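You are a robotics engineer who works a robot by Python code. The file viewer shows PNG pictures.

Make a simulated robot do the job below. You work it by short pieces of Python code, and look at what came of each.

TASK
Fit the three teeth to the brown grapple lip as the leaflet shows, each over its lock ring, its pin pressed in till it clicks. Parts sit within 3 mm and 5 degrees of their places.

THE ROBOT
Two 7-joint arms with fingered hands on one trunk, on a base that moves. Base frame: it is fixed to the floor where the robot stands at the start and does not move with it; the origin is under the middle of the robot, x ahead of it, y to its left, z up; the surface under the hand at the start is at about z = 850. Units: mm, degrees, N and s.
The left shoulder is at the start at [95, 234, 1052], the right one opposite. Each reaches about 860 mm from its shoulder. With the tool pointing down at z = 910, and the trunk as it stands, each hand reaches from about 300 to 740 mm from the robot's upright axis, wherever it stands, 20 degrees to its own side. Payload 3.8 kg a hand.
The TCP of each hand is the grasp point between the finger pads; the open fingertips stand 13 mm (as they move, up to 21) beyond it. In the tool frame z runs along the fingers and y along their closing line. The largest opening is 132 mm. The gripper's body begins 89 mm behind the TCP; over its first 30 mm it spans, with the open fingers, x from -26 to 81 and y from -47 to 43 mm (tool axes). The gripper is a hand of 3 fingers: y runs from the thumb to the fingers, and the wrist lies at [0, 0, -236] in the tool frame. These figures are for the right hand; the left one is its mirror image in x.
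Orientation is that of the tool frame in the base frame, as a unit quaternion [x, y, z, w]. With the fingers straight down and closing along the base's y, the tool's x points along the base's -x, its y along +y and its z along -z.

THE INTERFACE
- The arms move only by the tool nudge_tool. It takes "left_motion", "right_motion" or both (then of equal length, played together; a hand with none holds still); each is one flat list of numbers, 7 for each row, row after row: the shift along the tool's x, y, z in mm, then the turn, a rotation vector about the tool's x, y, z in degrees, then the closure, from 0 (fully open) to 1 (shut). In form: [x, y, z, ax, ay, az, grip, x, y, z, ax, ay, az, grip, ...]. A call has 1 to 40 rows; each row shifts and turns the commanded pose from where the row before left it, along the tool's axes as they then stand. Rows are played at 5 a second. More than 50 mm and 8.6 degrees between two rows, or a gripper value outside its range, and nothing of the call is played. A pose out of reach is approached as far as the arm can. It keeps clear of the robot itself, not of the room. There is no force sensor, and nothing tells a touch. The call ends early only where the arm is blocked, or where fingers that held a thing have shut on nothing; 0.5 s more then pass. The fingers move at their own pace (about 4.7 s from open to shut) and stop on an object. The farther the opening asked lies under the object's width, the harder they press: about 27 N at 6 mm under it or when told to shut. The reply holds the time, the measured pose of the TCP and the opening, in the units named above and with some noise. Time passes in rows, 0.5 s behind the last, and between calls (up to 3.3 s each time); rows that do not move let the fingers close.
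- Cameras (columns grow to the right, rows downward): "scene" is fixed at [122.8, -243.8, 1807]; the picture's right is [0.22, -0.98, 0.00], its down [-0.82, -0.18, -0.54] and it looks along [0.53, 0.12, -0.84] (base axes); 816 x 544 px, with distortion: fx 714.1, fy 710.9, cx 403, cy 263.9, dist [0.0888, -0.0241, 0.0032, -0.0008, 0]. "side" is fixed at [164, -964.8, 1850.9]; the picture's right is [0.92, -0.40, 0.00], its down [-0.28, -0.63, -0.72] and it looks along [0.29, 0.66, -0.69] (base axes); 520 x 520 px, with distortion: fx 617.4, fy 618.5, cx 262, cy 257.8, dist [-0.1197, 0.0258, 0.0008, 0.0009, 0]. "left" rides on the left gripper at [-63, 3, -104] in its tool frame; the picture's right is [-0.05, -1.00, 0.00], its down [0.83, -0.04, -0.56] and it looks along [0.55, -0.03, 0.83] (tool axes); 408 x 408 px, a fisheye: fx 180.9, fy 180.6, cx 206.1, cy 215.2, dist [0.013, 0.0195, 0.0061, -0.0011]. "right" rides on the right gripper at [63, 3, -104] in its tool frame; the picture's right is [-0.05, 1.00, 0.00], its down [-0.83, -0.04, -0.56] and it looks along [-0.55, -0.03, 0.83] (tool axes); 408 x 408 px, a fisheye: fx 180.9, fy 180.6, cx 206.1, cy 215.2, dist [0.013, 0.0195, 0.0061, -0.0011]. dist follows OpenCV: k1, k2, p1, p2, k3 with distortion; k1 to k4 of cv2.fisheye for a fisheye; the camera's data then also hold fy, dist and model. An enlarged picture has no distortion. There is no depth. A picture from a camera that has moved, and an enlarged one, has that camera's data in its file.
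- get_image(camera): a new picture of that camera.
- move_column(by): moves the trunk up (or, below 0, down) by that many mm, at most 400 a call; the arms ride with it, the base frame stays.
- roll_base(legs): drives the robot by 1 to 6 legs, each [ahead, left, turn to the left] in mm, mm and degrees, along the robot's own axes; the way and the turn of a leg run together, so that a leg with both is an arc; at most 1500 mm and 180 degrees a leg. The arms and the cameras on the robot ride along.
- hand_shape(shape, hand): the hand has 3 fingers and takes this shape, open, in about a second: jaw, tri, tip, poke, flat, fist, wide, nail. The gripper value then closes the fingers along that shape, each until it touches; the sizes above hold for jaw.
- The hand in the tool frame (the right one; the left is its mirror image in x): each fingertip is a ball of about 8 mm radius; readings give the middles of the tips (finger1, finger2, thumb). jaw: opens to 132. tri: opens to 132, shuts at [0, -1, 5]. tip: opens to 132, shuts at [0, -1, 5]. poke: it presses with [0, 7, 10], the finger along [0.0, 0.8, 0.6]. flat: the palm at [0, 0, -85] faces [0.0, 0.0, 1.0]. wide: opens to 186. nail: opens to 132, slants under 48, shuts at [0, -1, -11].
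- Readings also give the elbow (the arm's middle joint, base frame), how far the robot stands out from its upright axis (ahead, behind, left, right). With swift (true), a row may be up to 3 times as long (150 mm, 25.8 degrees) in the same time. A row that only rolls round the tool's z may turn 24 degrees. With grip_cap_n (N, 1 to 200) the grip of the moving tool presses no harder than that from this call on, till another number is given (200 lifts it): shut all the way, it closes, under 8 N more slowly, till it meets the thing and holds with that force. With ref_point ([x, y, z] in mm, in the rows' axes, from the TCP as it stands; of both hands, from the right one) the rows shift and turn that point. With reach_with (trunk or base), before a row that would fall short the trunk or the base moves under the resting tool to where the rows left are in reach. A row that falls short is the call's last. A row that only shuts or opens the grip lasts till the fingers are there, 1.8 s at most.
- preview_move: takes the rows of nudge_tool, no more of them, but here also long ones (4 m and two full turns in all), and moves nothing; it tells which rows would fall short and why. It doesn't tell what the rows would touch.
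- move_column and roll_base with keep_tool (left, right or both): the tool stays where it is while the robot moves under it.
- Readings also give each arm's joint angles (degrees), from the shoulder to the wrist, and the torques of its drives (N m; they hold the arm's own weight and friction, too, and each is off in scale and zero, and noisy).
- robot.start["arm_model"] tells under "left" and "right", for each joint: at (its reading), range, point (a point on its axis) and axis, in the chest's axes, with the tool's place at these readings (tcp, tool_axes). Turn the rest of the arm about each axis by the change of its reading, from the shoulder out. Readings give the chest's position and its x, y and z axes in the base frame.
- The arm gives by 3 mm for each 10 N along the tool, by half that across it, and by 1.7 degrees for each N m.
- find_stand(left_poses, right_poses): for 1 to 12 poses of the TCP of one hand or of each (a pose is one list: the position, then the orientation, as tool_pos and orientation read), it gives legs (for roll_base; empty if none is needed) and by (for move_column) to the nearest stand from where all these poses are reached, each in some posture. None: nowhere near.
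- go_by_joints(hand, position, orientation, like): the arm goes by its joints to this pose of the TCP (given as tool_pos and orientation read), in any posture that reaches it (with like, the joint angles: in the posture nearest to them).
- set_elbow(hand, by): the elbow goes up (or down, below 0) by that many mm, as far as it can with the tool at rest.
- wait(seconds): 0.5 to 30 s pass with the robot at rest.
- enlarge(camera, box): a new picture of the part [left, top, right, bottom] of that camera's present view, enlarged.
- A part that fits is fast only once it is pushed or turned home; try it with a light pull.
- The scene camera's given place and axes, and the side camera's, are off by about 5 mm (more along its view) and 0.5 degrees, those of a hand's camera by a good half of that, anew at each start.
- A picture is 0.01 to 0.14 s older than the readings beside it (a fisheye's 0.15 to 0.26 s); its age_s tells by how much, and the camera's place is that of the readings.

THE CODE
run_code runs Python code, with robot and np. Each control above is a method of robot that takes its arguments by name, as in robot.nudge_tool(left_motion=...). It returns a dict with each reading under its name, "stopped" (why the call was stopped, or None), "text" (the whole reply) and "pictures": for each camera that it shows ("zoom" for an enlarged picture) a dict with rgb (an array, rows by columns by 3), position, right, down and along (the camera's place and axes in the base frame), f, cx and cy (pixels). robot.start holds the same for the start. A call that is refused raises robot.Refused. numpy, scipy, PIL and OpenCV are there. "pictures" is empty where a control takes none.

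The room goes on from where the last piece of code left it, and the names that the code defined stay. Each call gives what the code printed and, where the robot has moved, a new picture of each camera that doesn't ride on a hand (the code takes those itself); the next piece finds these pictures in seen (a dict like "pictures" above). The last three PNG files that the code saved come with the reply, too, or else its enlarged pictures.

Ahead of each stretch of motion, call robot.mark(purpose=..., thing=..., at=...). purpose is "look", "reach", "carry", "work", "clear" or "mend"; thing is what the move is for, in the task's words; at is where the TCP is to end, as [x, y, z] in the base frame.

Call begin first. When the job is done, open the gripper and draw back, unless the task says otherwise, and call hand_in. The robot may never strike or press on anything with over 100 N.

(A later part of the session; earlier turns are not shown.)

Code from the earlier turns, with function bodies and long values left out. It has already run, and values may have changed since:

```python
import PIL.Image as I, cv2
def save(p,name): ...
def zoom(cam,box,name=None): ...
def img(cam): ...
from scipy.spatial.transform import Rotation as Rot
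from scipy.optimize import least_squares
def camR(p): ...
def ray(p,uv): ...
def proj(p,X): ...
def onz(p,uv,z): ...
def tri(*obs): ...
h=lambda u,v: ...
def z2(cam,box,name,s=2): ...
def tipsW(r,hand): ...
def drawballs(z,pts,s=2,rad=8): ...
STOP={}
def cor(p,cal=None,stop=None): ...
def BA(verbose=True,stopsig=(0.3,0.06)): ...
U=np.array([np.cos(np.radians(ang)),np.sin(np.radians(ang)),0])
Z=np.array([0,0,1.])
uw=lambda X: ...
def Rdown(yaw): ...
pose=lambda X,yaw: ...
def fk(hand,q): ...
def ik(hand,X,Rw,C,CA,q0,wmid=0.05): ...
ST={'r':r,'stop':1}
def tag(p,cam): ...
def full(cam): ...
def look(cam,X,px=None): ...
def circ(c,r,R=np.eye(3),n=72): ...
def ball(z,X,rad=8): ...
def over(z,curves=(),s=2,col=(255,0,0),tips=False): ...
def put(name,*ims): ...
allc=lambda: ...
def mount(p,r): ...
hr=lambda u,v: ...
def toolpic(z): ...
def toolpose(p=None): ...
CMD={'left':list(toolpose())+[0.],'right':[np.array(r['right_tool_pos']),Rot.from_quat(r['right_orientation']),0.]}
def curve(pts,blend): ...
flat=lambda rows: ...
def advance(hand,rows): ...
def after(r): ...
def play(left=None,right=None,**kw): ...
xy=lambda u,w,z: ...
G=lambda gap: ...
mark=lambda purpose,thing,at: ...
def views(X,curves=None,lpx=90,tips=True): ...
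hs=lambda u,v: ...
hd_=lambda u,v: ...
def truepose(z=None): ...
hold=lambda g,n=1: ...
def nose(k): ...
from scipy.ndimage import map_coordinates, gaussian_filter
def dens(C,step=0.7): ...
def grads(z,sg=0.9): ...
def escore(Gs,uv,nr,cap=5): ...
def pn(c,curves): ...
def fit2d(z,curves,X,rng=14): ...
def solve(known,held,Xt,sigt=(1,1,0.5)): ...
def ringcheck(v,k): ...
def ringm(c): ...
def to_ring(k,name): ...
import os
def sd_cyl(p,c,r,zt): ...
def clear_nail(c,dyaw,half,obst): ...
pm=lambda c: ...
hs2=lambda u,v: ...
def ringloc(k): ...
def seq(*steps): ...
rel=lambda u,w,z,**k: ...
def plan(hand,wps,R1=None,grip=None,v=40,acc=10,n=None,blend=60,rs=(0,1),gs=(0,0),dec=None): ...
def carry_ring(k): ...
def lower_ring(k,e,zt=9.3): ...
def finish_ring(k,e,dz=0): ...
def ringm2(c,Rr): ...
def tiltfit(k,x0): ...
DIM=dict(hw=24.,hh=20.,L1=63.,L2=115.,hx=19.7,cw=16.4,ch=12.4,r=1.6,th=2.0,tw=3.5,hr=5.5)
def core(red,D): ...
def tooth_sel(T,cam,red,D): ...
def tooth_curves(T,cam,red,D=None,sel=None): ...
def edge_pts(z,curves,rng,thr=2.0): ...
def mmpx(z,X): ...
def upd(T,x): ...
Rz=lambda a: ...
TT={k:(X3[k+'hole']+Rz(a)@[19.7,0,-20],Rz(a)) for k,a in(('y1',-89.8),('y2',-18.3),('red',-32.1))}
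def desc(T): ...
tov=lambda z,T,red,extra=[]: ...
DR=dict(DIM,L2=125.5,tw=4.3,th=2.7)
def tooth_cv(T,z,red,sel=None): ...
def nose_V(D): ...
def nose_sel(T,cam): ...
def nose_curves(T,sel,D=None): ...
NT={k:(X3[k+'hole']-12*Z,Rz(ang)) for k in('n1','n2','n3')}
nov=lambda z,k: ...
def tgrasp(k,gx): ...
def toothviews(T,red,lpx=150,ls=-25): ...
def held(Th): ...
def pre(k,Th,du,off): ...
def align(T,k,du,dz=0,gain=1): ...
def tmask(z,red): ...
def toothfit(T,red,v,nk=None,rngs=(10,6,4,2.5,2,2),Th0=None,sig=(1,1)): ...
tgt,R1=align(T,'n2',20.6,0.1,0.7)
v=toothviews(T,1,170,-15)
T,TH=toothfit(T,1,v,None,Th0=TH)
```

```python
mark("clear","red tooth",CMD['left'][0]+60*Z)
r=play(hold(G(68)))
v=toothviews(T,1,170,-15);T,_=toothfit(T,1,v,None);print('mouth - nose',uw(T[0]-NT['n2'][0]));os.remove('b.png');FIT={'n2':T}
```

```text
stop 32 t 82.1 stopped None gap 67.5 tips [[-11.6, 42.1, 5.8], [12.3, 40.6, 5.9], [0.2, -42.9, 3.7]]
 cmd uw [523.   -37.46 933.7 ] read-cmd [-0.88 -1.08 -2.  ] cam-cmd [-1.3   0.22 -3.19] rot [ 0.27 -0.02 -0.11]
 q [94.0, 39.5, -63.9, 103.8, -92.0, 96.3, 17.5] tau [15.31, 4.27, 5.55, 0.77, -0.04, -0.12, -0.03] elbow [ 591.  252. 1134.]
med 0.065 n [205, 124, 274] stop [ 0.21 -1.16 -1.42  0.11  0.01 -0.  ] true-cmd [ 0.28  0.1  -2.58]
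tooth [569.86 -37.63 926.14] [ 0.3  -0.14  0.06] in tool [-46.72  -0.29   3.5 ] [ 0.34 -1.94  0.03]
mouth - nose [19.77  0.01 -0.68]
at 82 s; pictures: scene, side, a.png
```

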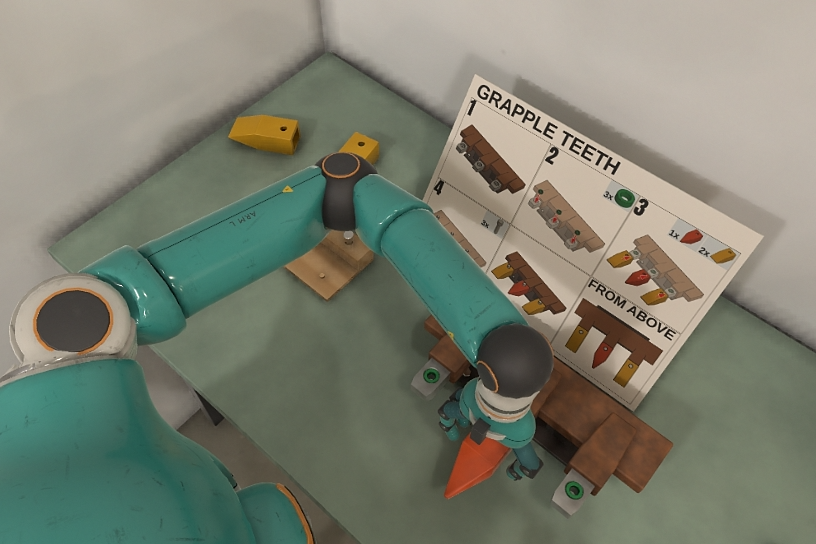

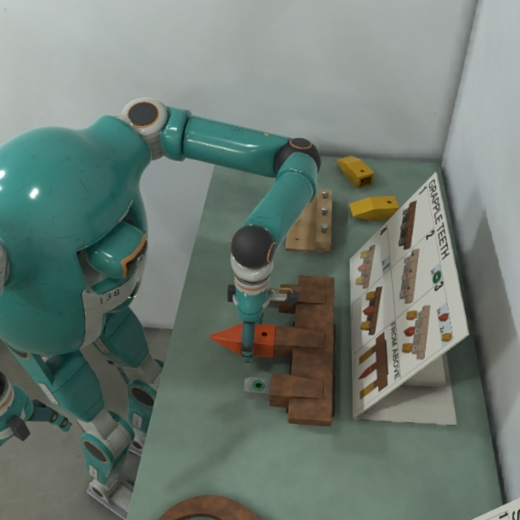

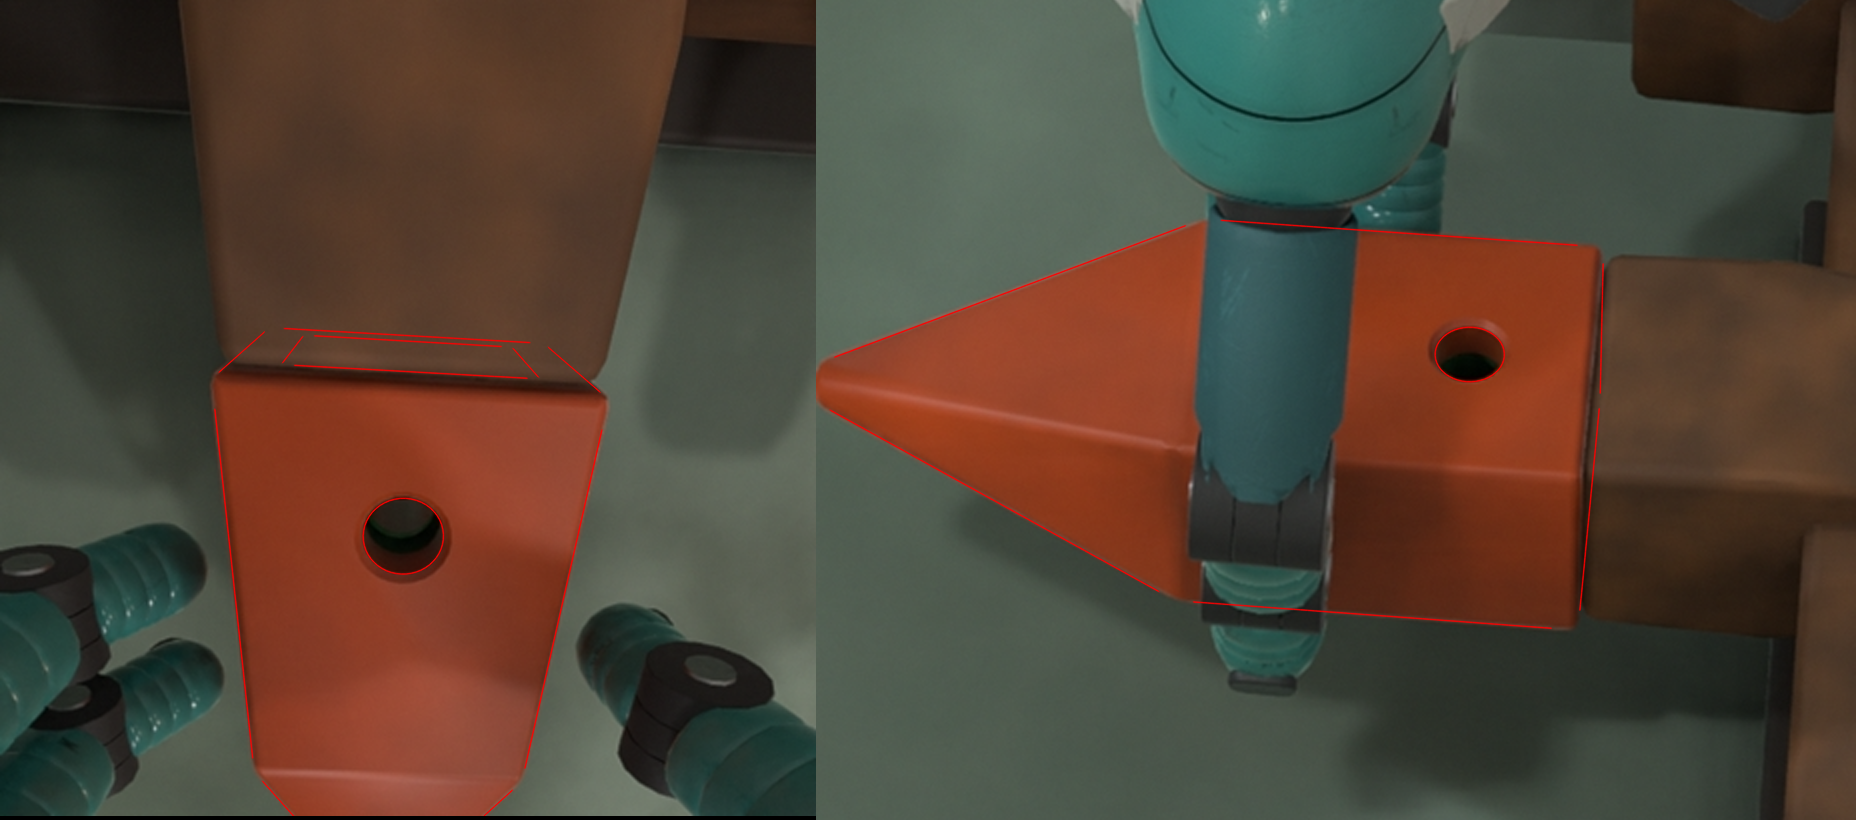

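```python
OFF=xy(0.2,-1.0,-2.0)
def tgrasp(k,gx):
    T=TT[k];yaw=np.degrees(np.arctan2(T[1][1,0],T[1][0,0]));return T[0]+T[1]@[-gx,0,4]-OFF,Rdown(yaw)
gp,gR=tgrasp('y2',53)
mark("reach","first yellow tooth",gp);p0=CMD['left'][0];tgt=gp+50*Z
rows=plan('left',[p0+85*Z,xy(650,340,1010),tgt+xy(-15,-10,55),tgt],gR,G(70),v=42,acc=7,dec=4.5,blend=50,rs=(0.1,0.9))
pv=robot.preview_move(left_motion=flat(rows))['text'];print(len(rows),pv[:200])
if pv.startswith('every row'):
    play(rows)
    v=toothviews(TT['y2'],0);T,TH=toothfit(TT['y2'],0,v)
```

```text
24 every row is in reach
left fingertips at the last pose, as now bent (base frame): [[927.0, 41.0, 918.0], [904.0, 48.0, 918.0], [888.0, -35.0, 920.0]]
stop 33 t 87.2 stopped None gap 69.3 tips [[-11.6, 42.1, 5.8], [11.8, 43.1, 5.8], [0.5, -43.8, 4.6]]
 cmd uw [784.67 445.17 927.27] read-cmd [ 0.26 -1.98 -4.47] cam-cmd [ 1.61 -1.1  -3.56] rot [ 0.11 -0.16 -0.28]
 q [67.5, 92.1, -56.2, 73.3, -81.4, 84.3, -56.4] tau [9.35, 11.81, 5.08, -0.7, -0.1, -0.19, 0.0] elbow [ 499.  532. 1184.]
med 0.006 n [308, 301, 265] stop [-0.43  0.47  0.8   0.14 -0.    0.03] true-cmd [ 0.47 -0.93 -3.83]
tooth [837.02 454.21 871.11] [ 0.09  0.03 10.77] in tool [-52.79   0.29  52.36] [0.   0.07 0.28]
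at 87 s; pictures: scene, side, a.png, b.png
```

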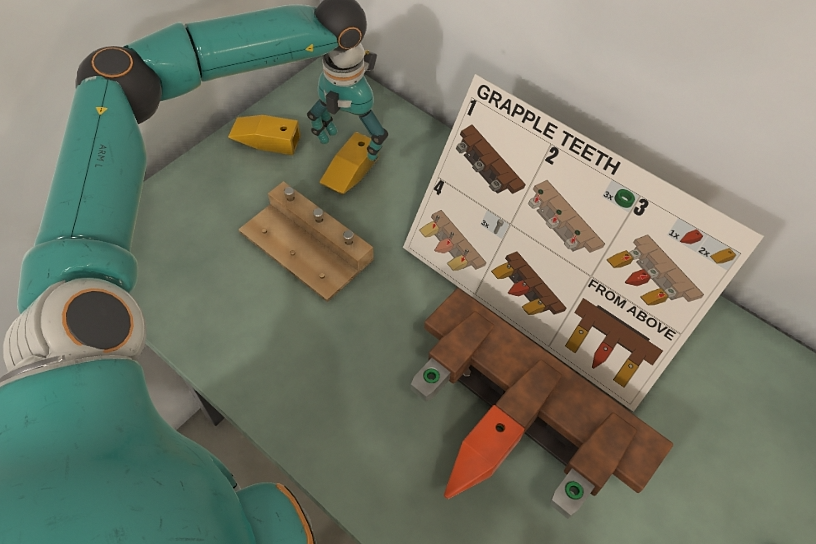

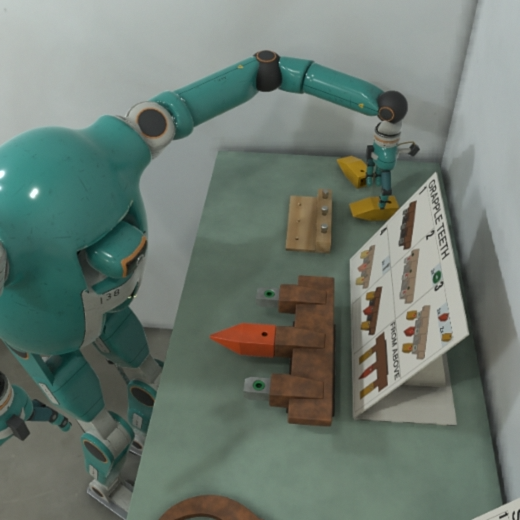

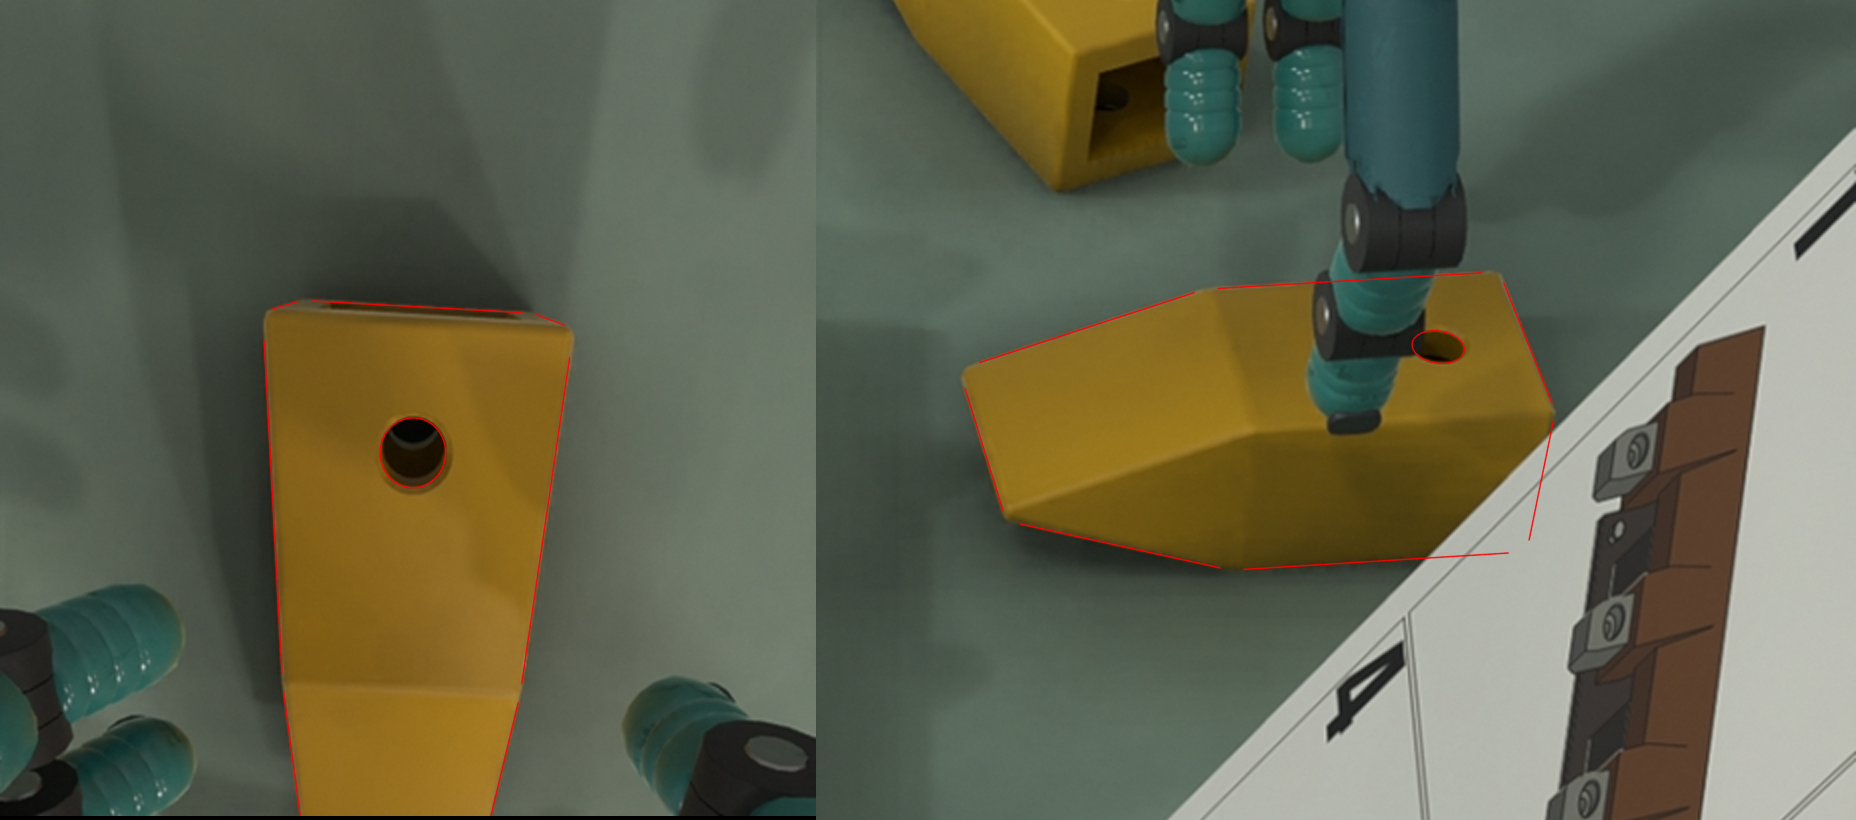

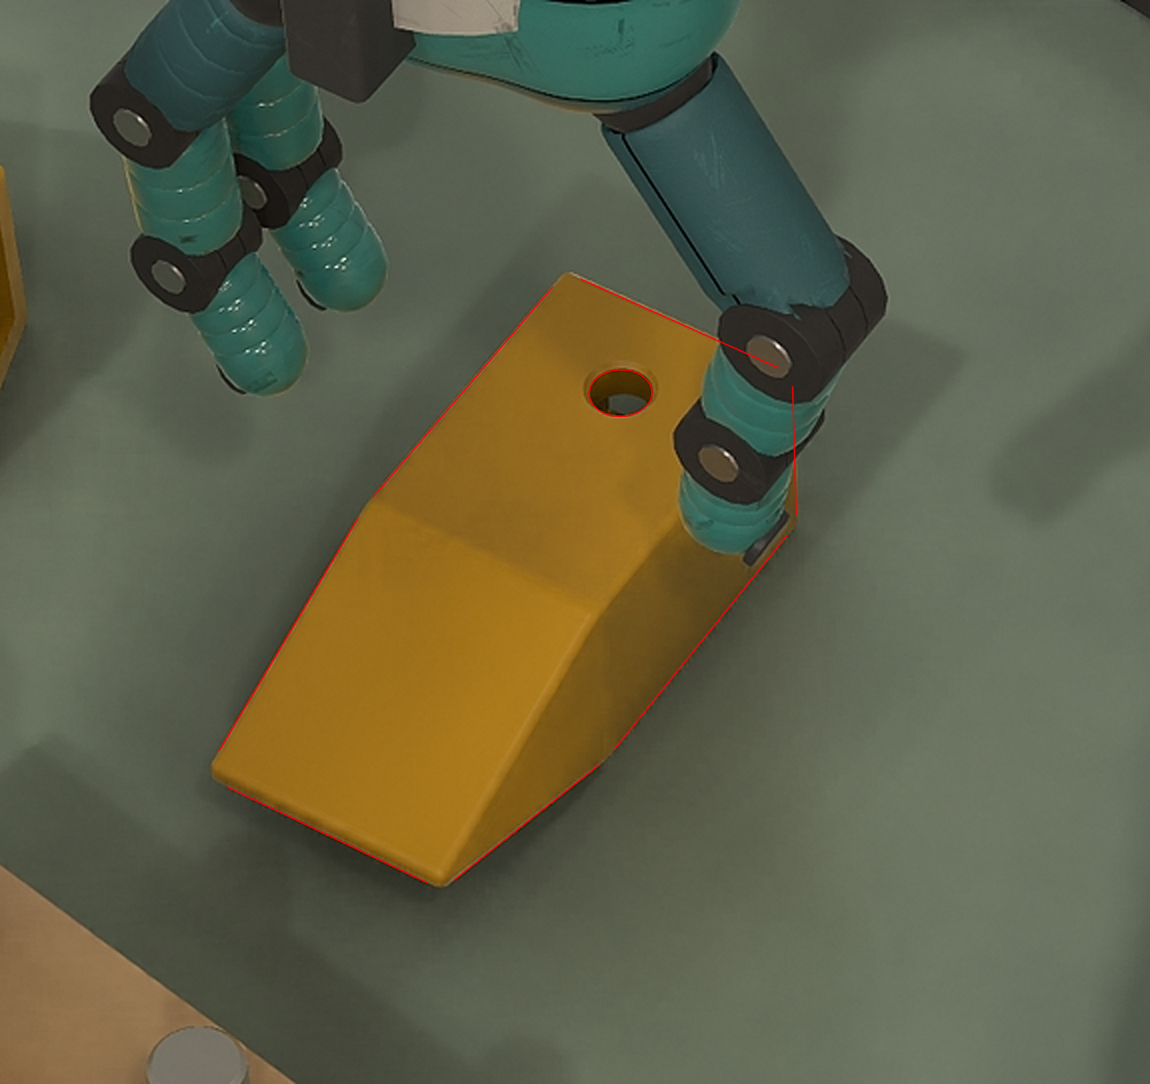

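```python
r=play(seq(rel(0,0.2,-48.6,v=12,acc=4,dec=2.5,grip=G(60)),lambda:hold(1)))
v=toothviews(TT['y2'],0);T,TH=toothfit(TT['y2'],0,v);os.remove('b.png')
tgt,R1=pre('n3',TH,-26-14,xy(-0.2,-0.7,-2.2));p0=CMD['left'][0]
rows=plan('left',[p0+115*Z,xy(610,370,1008),tgt+xy(-4,0,78),tgt],R1,v=38,acc=5,dec=3.5,blend=50,rs=(0.1,0.85))
pv=robot.preview_move(left_motion=flat(rows))['text'];print(len(rows),pv[:200])
def trace(rows):
    sv=list(CMD['left'])
    for x in rows: advance('left',[x]);print(uw(CMD['left'][0]).round(0),end=' ')
    CMD['left']=sv
trace(rows)
```

```text
stop 34 t 90.4 stopped None gap 43.0 tips [[-11.6, 29.4, 4.8], [12.0, 30.4, 4.6], [-0.6, -29.2, 3.2]]
 cmd uw [784.67 445.37 878.67] read-cmd [ 1.72 -1.71 -3.87] cam-cmd [ 1.36 -1.86 -3.32] rot [ 0.29 -0.17 -0.34]
 q [63.3, 89.6, -57.4, 72.7, -82.3, 78.6, -56.3] tau [9.81, 12.49, 5.22, -0.91, -0.07, -0.2, -0.05] elbow [ 505.  531. 1167.]
med 0.056 n [318, 210, 264] stop [-0.76  0.05  0.42  0.15 -0.02  0.04] true-cmd [ 0.67 -1.28 -3.49]
tooth [836.9  454.03 871.26] [ 0.05  0.03 10.75] in tool [-52.5    0.4    3.98] [-0.2  0.1  0.3]
33 every row is in reach
left fingertips at the last pose, as now bent (base frame): [[353.0, -331.0, 926.0], [332.0, -319.0, 926.0], [313.0, -377.0, 927.0]]
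[785. 445. 882.] [785. 445. 890.] [785. 445. 903.] [785. 445. 921.] [785. 445. 943.] [780. 443. 970.] [760. 435. 992.] [727. 420. 998.] [ 694.  406. 1001.] [ 660.  392. 1004.] [ 629.  374. 1006.] [ 606.  346. 1008.] [ 592.  312. 1008.] [ 582.  277. 1009.] [ 571.  242. 1009.] [ 561.  207. 1009.] [ 550.  172. 1009.] [ 540.  137. 1009.] [ 529.  102. 1010.] [ 519.   68. 1010.] [ 508.   33. 1010.] [ 498.   -2. 1010.] [ 487.  -37. 1011.] [ 478.  -68. 1011.] [ 469.  -96. 1011.] [ 462. -120. 1008.] [ 457. -138.  996.] [ 456. -146.  978.] [ 456. -147.  963.] [ 457. -147.  950.] [ 457. -147.  941.] [ 458. -147.  936.] [ 458. -147.  933.]
at 90 s; pictures: scene, side, a.png
```

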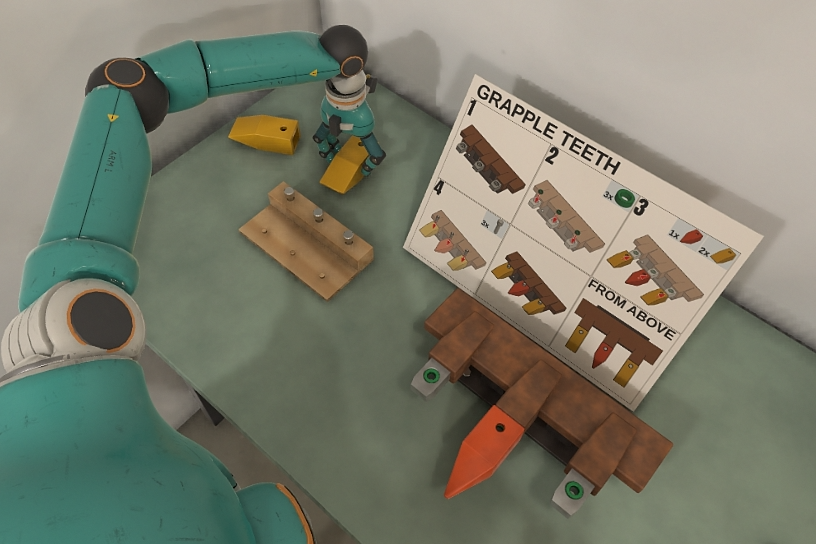

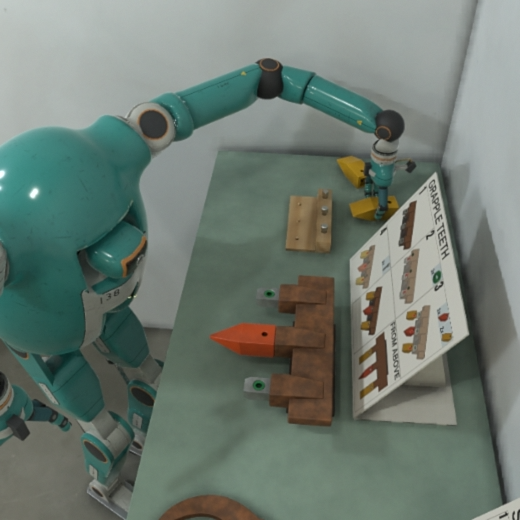

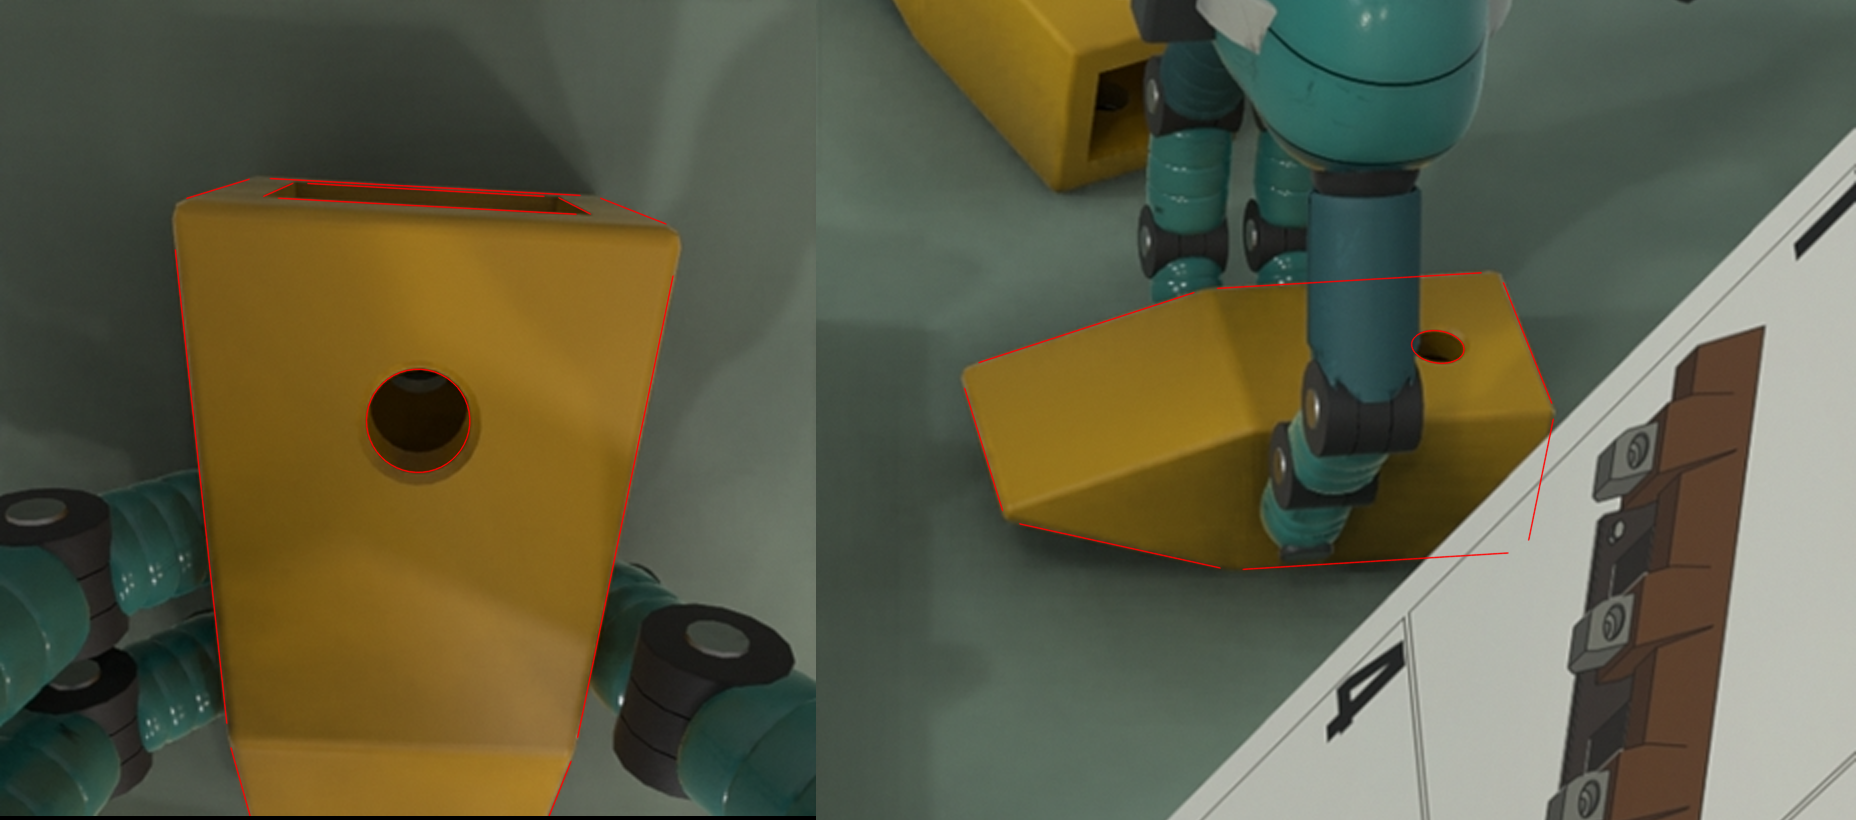

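```python
mark("carry","first yellow tooth",tgt+60*U)
r=play(np.vstack([rows,hold(1)]))
T=held(TH);v=toothviews(T,0,170,0);T,TH=toothfit(T,0,v,'n3',Th0=TH,sig=(2,2),rngs=(14,10,6,4,2.5,2,2))
```

```text
stop 35 t 97.4 stopped None gap 42.8 tips [[-11.6, 29.4, 4.8], [12.0, 30.4, 4.6], [-0.6, -29.2, 3.2]]
 cmd uw [ 457.78 -146.98  933.19] read-cmd [-0.65  1.51 -2.39] cam-cmd [-1.16  0.42 -2.29] rot [-0.21  0.02 -0.15]
 q [105.2, 20.3, -71.8, 88.1, -90.9, 91.6, 23.2] tau [19.95, 5.45, 9.04, 0.03, 0.0, -0.1, -0.06] elbow [ 550.  139. 1158.]
med 0.07 n [266, 185, 7, 378] stop [-0.26 -1.25 -0.9   0.03  0.01 -0.03] true-cmd [ 0.31  0.75 -2.2 ]
tooth [ 510.67 -146.49  927.05] [-0.6  -0.7  -0.33] in tool [-52.58   0.17   3.99] [-0.56 -0.64  0.15]
mouth - nose [-39.42   1.05  -0.06]
at 97 s; pictures: scene, side, a.png, b.png
```

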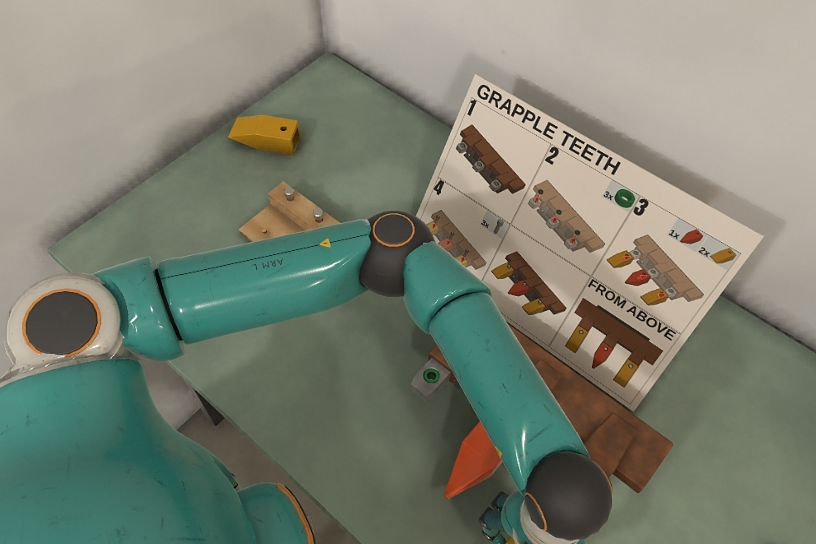

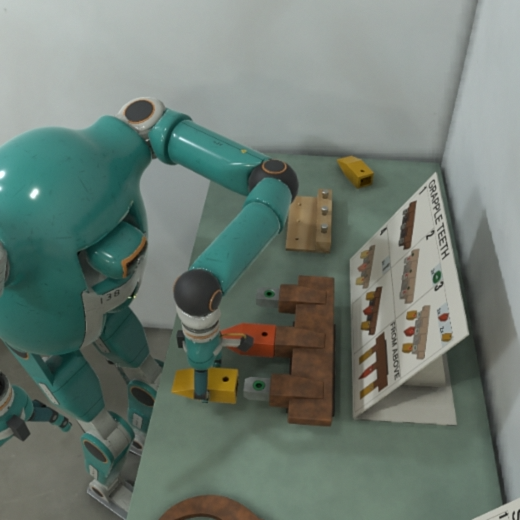

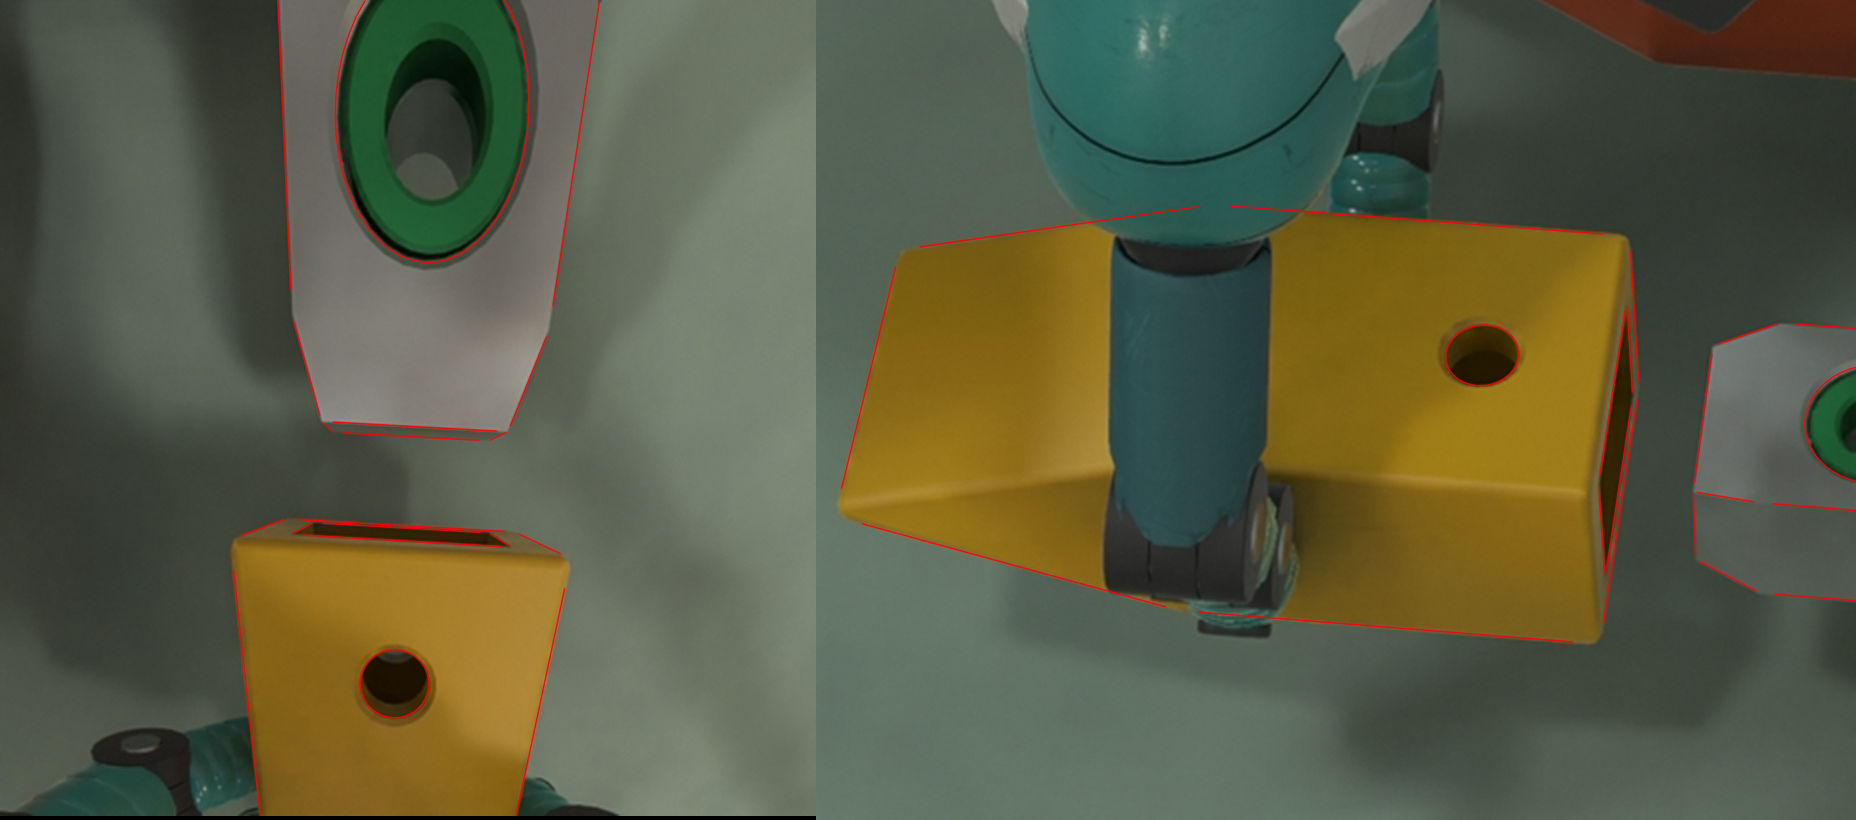

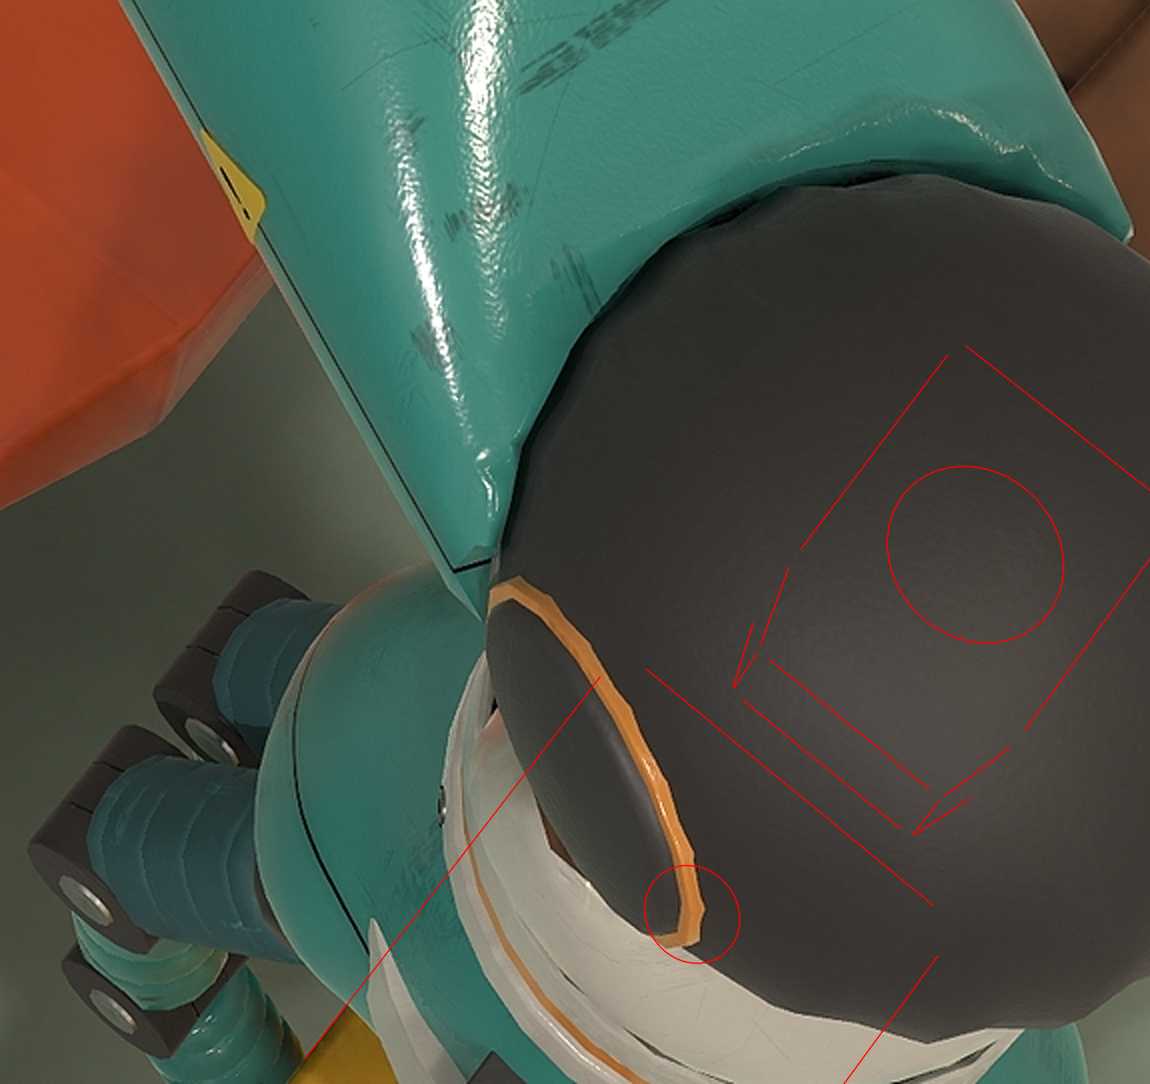

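```python
def fit_on(k,T,TH,red=0,skip=''):
    def meas(nk,ls):
        T=held(TH);v=toothviews(T,red,170,ls);return toothfit(T,red,v,nk,Th0=TH)
    tgt,R1=align(T,k,-20,0.2,0.8)
    play(seq(lambda:plan('left',[tgt-9*U,tgt],R1,v=5,acc=2.5,dec=2,rs=(0,0.6)),lambda:hold(1)))
    T,TH=meas(k,0);os.replace('a.png','c.png');e=uw(T[0]-NT[k][0]);a=desc(T)[1]
    if max(abs(e[1]),abs(e[2]))<1.6 and np.abs(a).max()<1.2:
        tgt,R1=align(T,k,20.6,0.1,0.7)
        play(seq(lambda:plan('left',[tgt-36*U,tgt],R1,v=6,acc=2,dec=1.5,rs=(0,0.15),blend=3),lambda:hold(1)))
        T,TH=meas(None,-15);print('HOME mouth - nose',uw(T[0]-NT[k][0]))
    put('b.png',over(look('left',NT[k][0]+20*Z)));return T,TH
mark("work","first yellow tooth",CMD['left'][0]+60*U)
T,TH=fit_on('n3',T,TH)
```

```text
stop 36 t 98.9 stopped None gap 42.8 tips [[-11.6, 29.4, 4.8], [12.0, 30.4, 4.6], [-0.6, -29.2, 3.2]]
 cmd uw [ 477.24 -148.31  933.96] read-cmd [ 0.91 -0.79 -1.26] cam-cmd [-0.24 -0.32 -1.78] rot [-0.34 -0.18  0.08]
 q [105.3, 20.8, -71.7, 84.4, -90.3, 92.0, 19.6] tau [20.43, 6.15, 9.17, 0.12, 0.06, -0.08, -0.06] elbow [ 551.  140. 1162.]
med 0.066 n [149, 132, 33, 253] stop [ 0.17 -0.71 -0.7   0.18  0.07 -0.13] true-cmd [ 0.43 -0.34 -1.41]
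tooth [ 530.5 -148.6  928.8] [-0.14 -0.8  -0.29] in tool [-52.86   0.12   3.33] [-0.43 -1.25 -0.19]
mouth - nose [-19.59  -1.05   1.69]
at 99 s; pictures: scene, side, c.png, b.png
```

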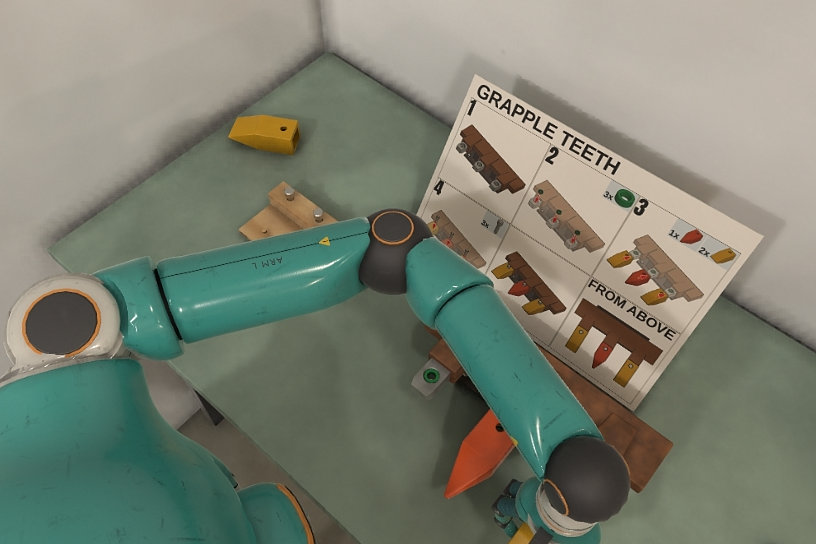

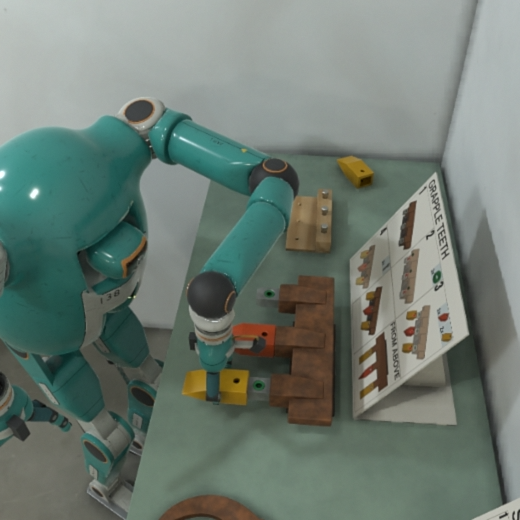

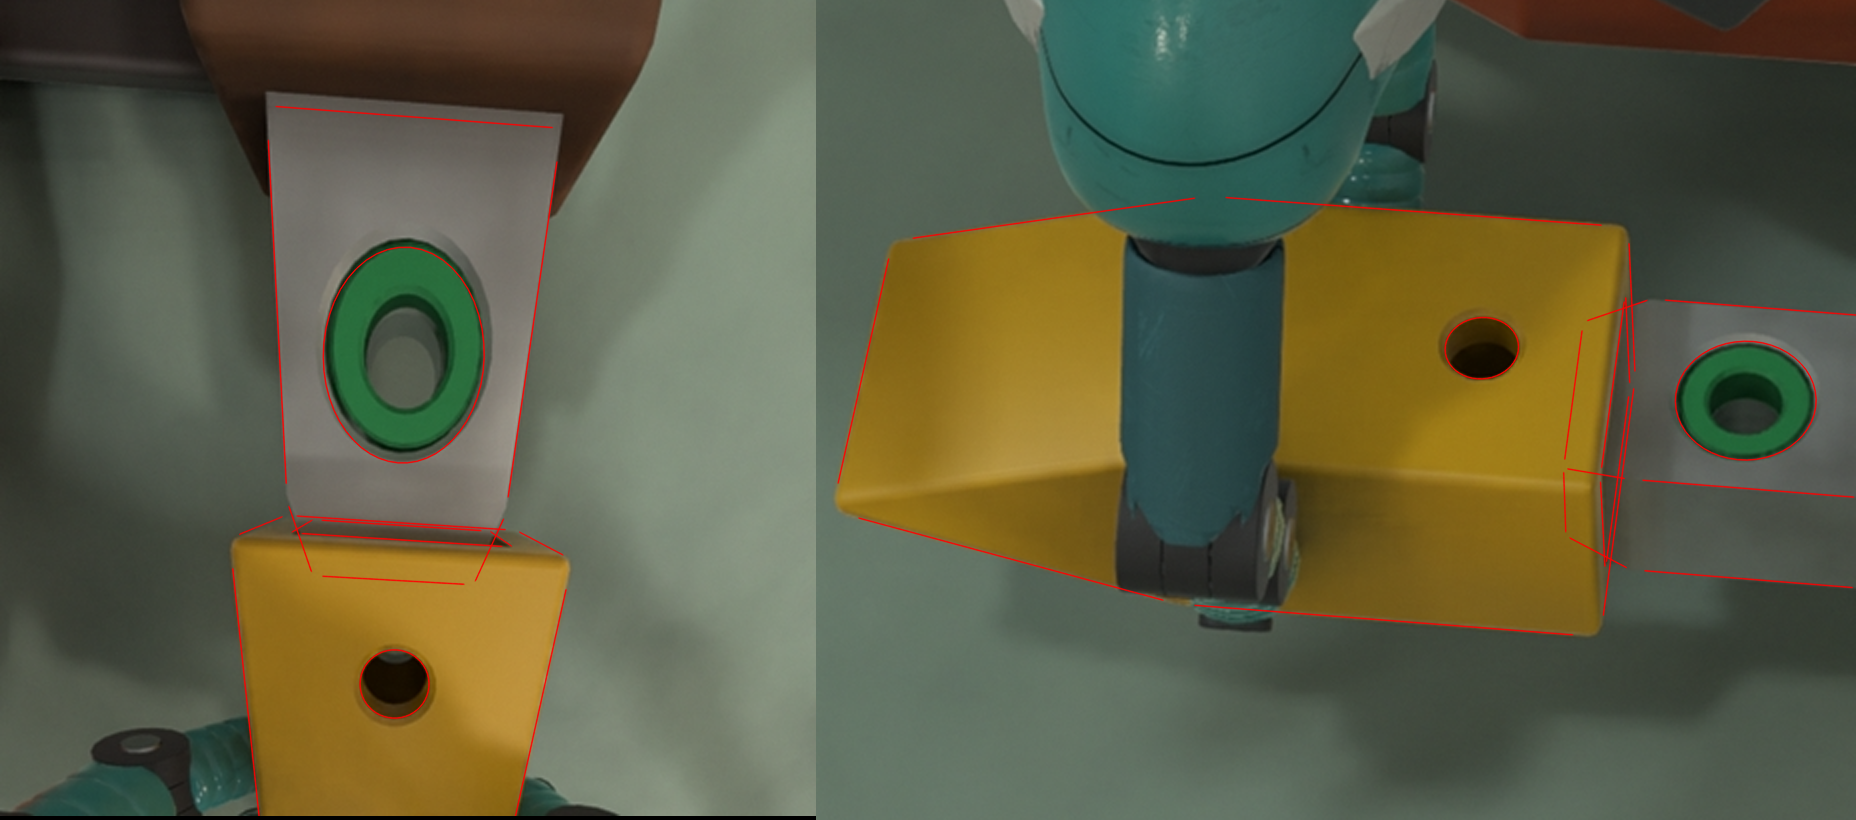

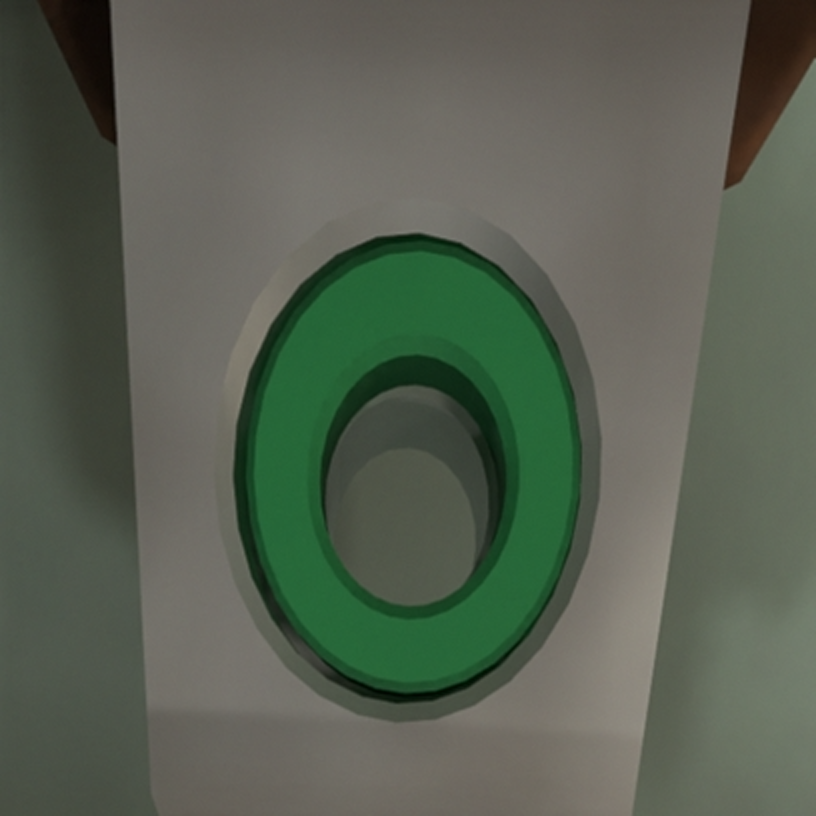

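```python
TH=(np.array([-52.58,0.17,3.9]),Rdown(0).as_matrix().T@Rot.from_euler('xyz',[-0.5,-0.75,0.1],degrees=True).as_matrix())
v=toothviews(T,0,170,0);T,TH=toothfit(T,0,v,'n3',Th0=TH,sig=(0.3,0.3),rngs=(18,18,12,10,8,6,4,2.5,2));os.replace('a.png','c.png')
e=uw(T[0]-NT['n3'][0])
if abs(e[1]+1)<0.7 and abs(e[2]-1.3)<0.9:
    tgt,R1=align(T,'n3',20.6,0.1,0.7)
    play(seq(lambda:plan('left',[tgt-37.5*U,tgt],R1,v=6,acc=2,dec=1.5,rs=(0,0.12),blend=2),lambda:hold(1)))
    T=held(TH);v=toothviews(T,0,170,-15);T,TH=toothfit(T,0,v,None,Th0=TH);print('HOME mouth - nose',uw(T[0]-NT['n3'][0]))
put('b.png',over(look('left',NT['n3'][0]+20*Z)))
```

```text
med 0.066 n [149, 134, 33, 253] stop [ 0.15 -0.64 -0.95  0.11  0.08 -0.16] true-cmd [ 0.64 -0.29 -1.24]
tooth [ 530.55 -148.56  928.71] [-0.21 -0.62 -0.19] in tool [-52.7    0.14   3.66] [-0.5  -1.   -0.06]
mouth - nose [-19.54  -1.01   1.6 ]
stop 37 t 101.9 stopped None gap 42.7 tips [[-11.6, 29.4, 4.8], [12.0, 30.4, 4.6], [-0.6, -29.2, 3.2]]
 cmd uw [ 517.41 -147.44  932.86] read-cmd [-0.78 -0.26 -1.56] cam-cmd [-0.95  0.62 -1.87] rot [ 0.08 -0.23 -0.21]
 q [104.9, 22.0, -71.7, 78.5, -90.1, 92.2, 12.4] tau [21.66, 6.65, 8.91, 0.57, 0.04, -0.04, -0.01] elbow [ 552.  145. 1159.]
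med 0.074 n [307, 96, 268] stop [ 0.26 -1.27 -1.48  0.05 -0.04  0.01] true-cmd [ 0.86  0.36 -1.32]
tooth [ 569.46 -147.05  926.68] [0.21 0.39 0.15] in tool [-51.24   0.03   4.23] [-0.65 -0.3   0.23]
HOME mouth - nose [19.37  0.5  -0.42]
at 102 s; pictures: scene, side, c.png, a.png, b.png
```

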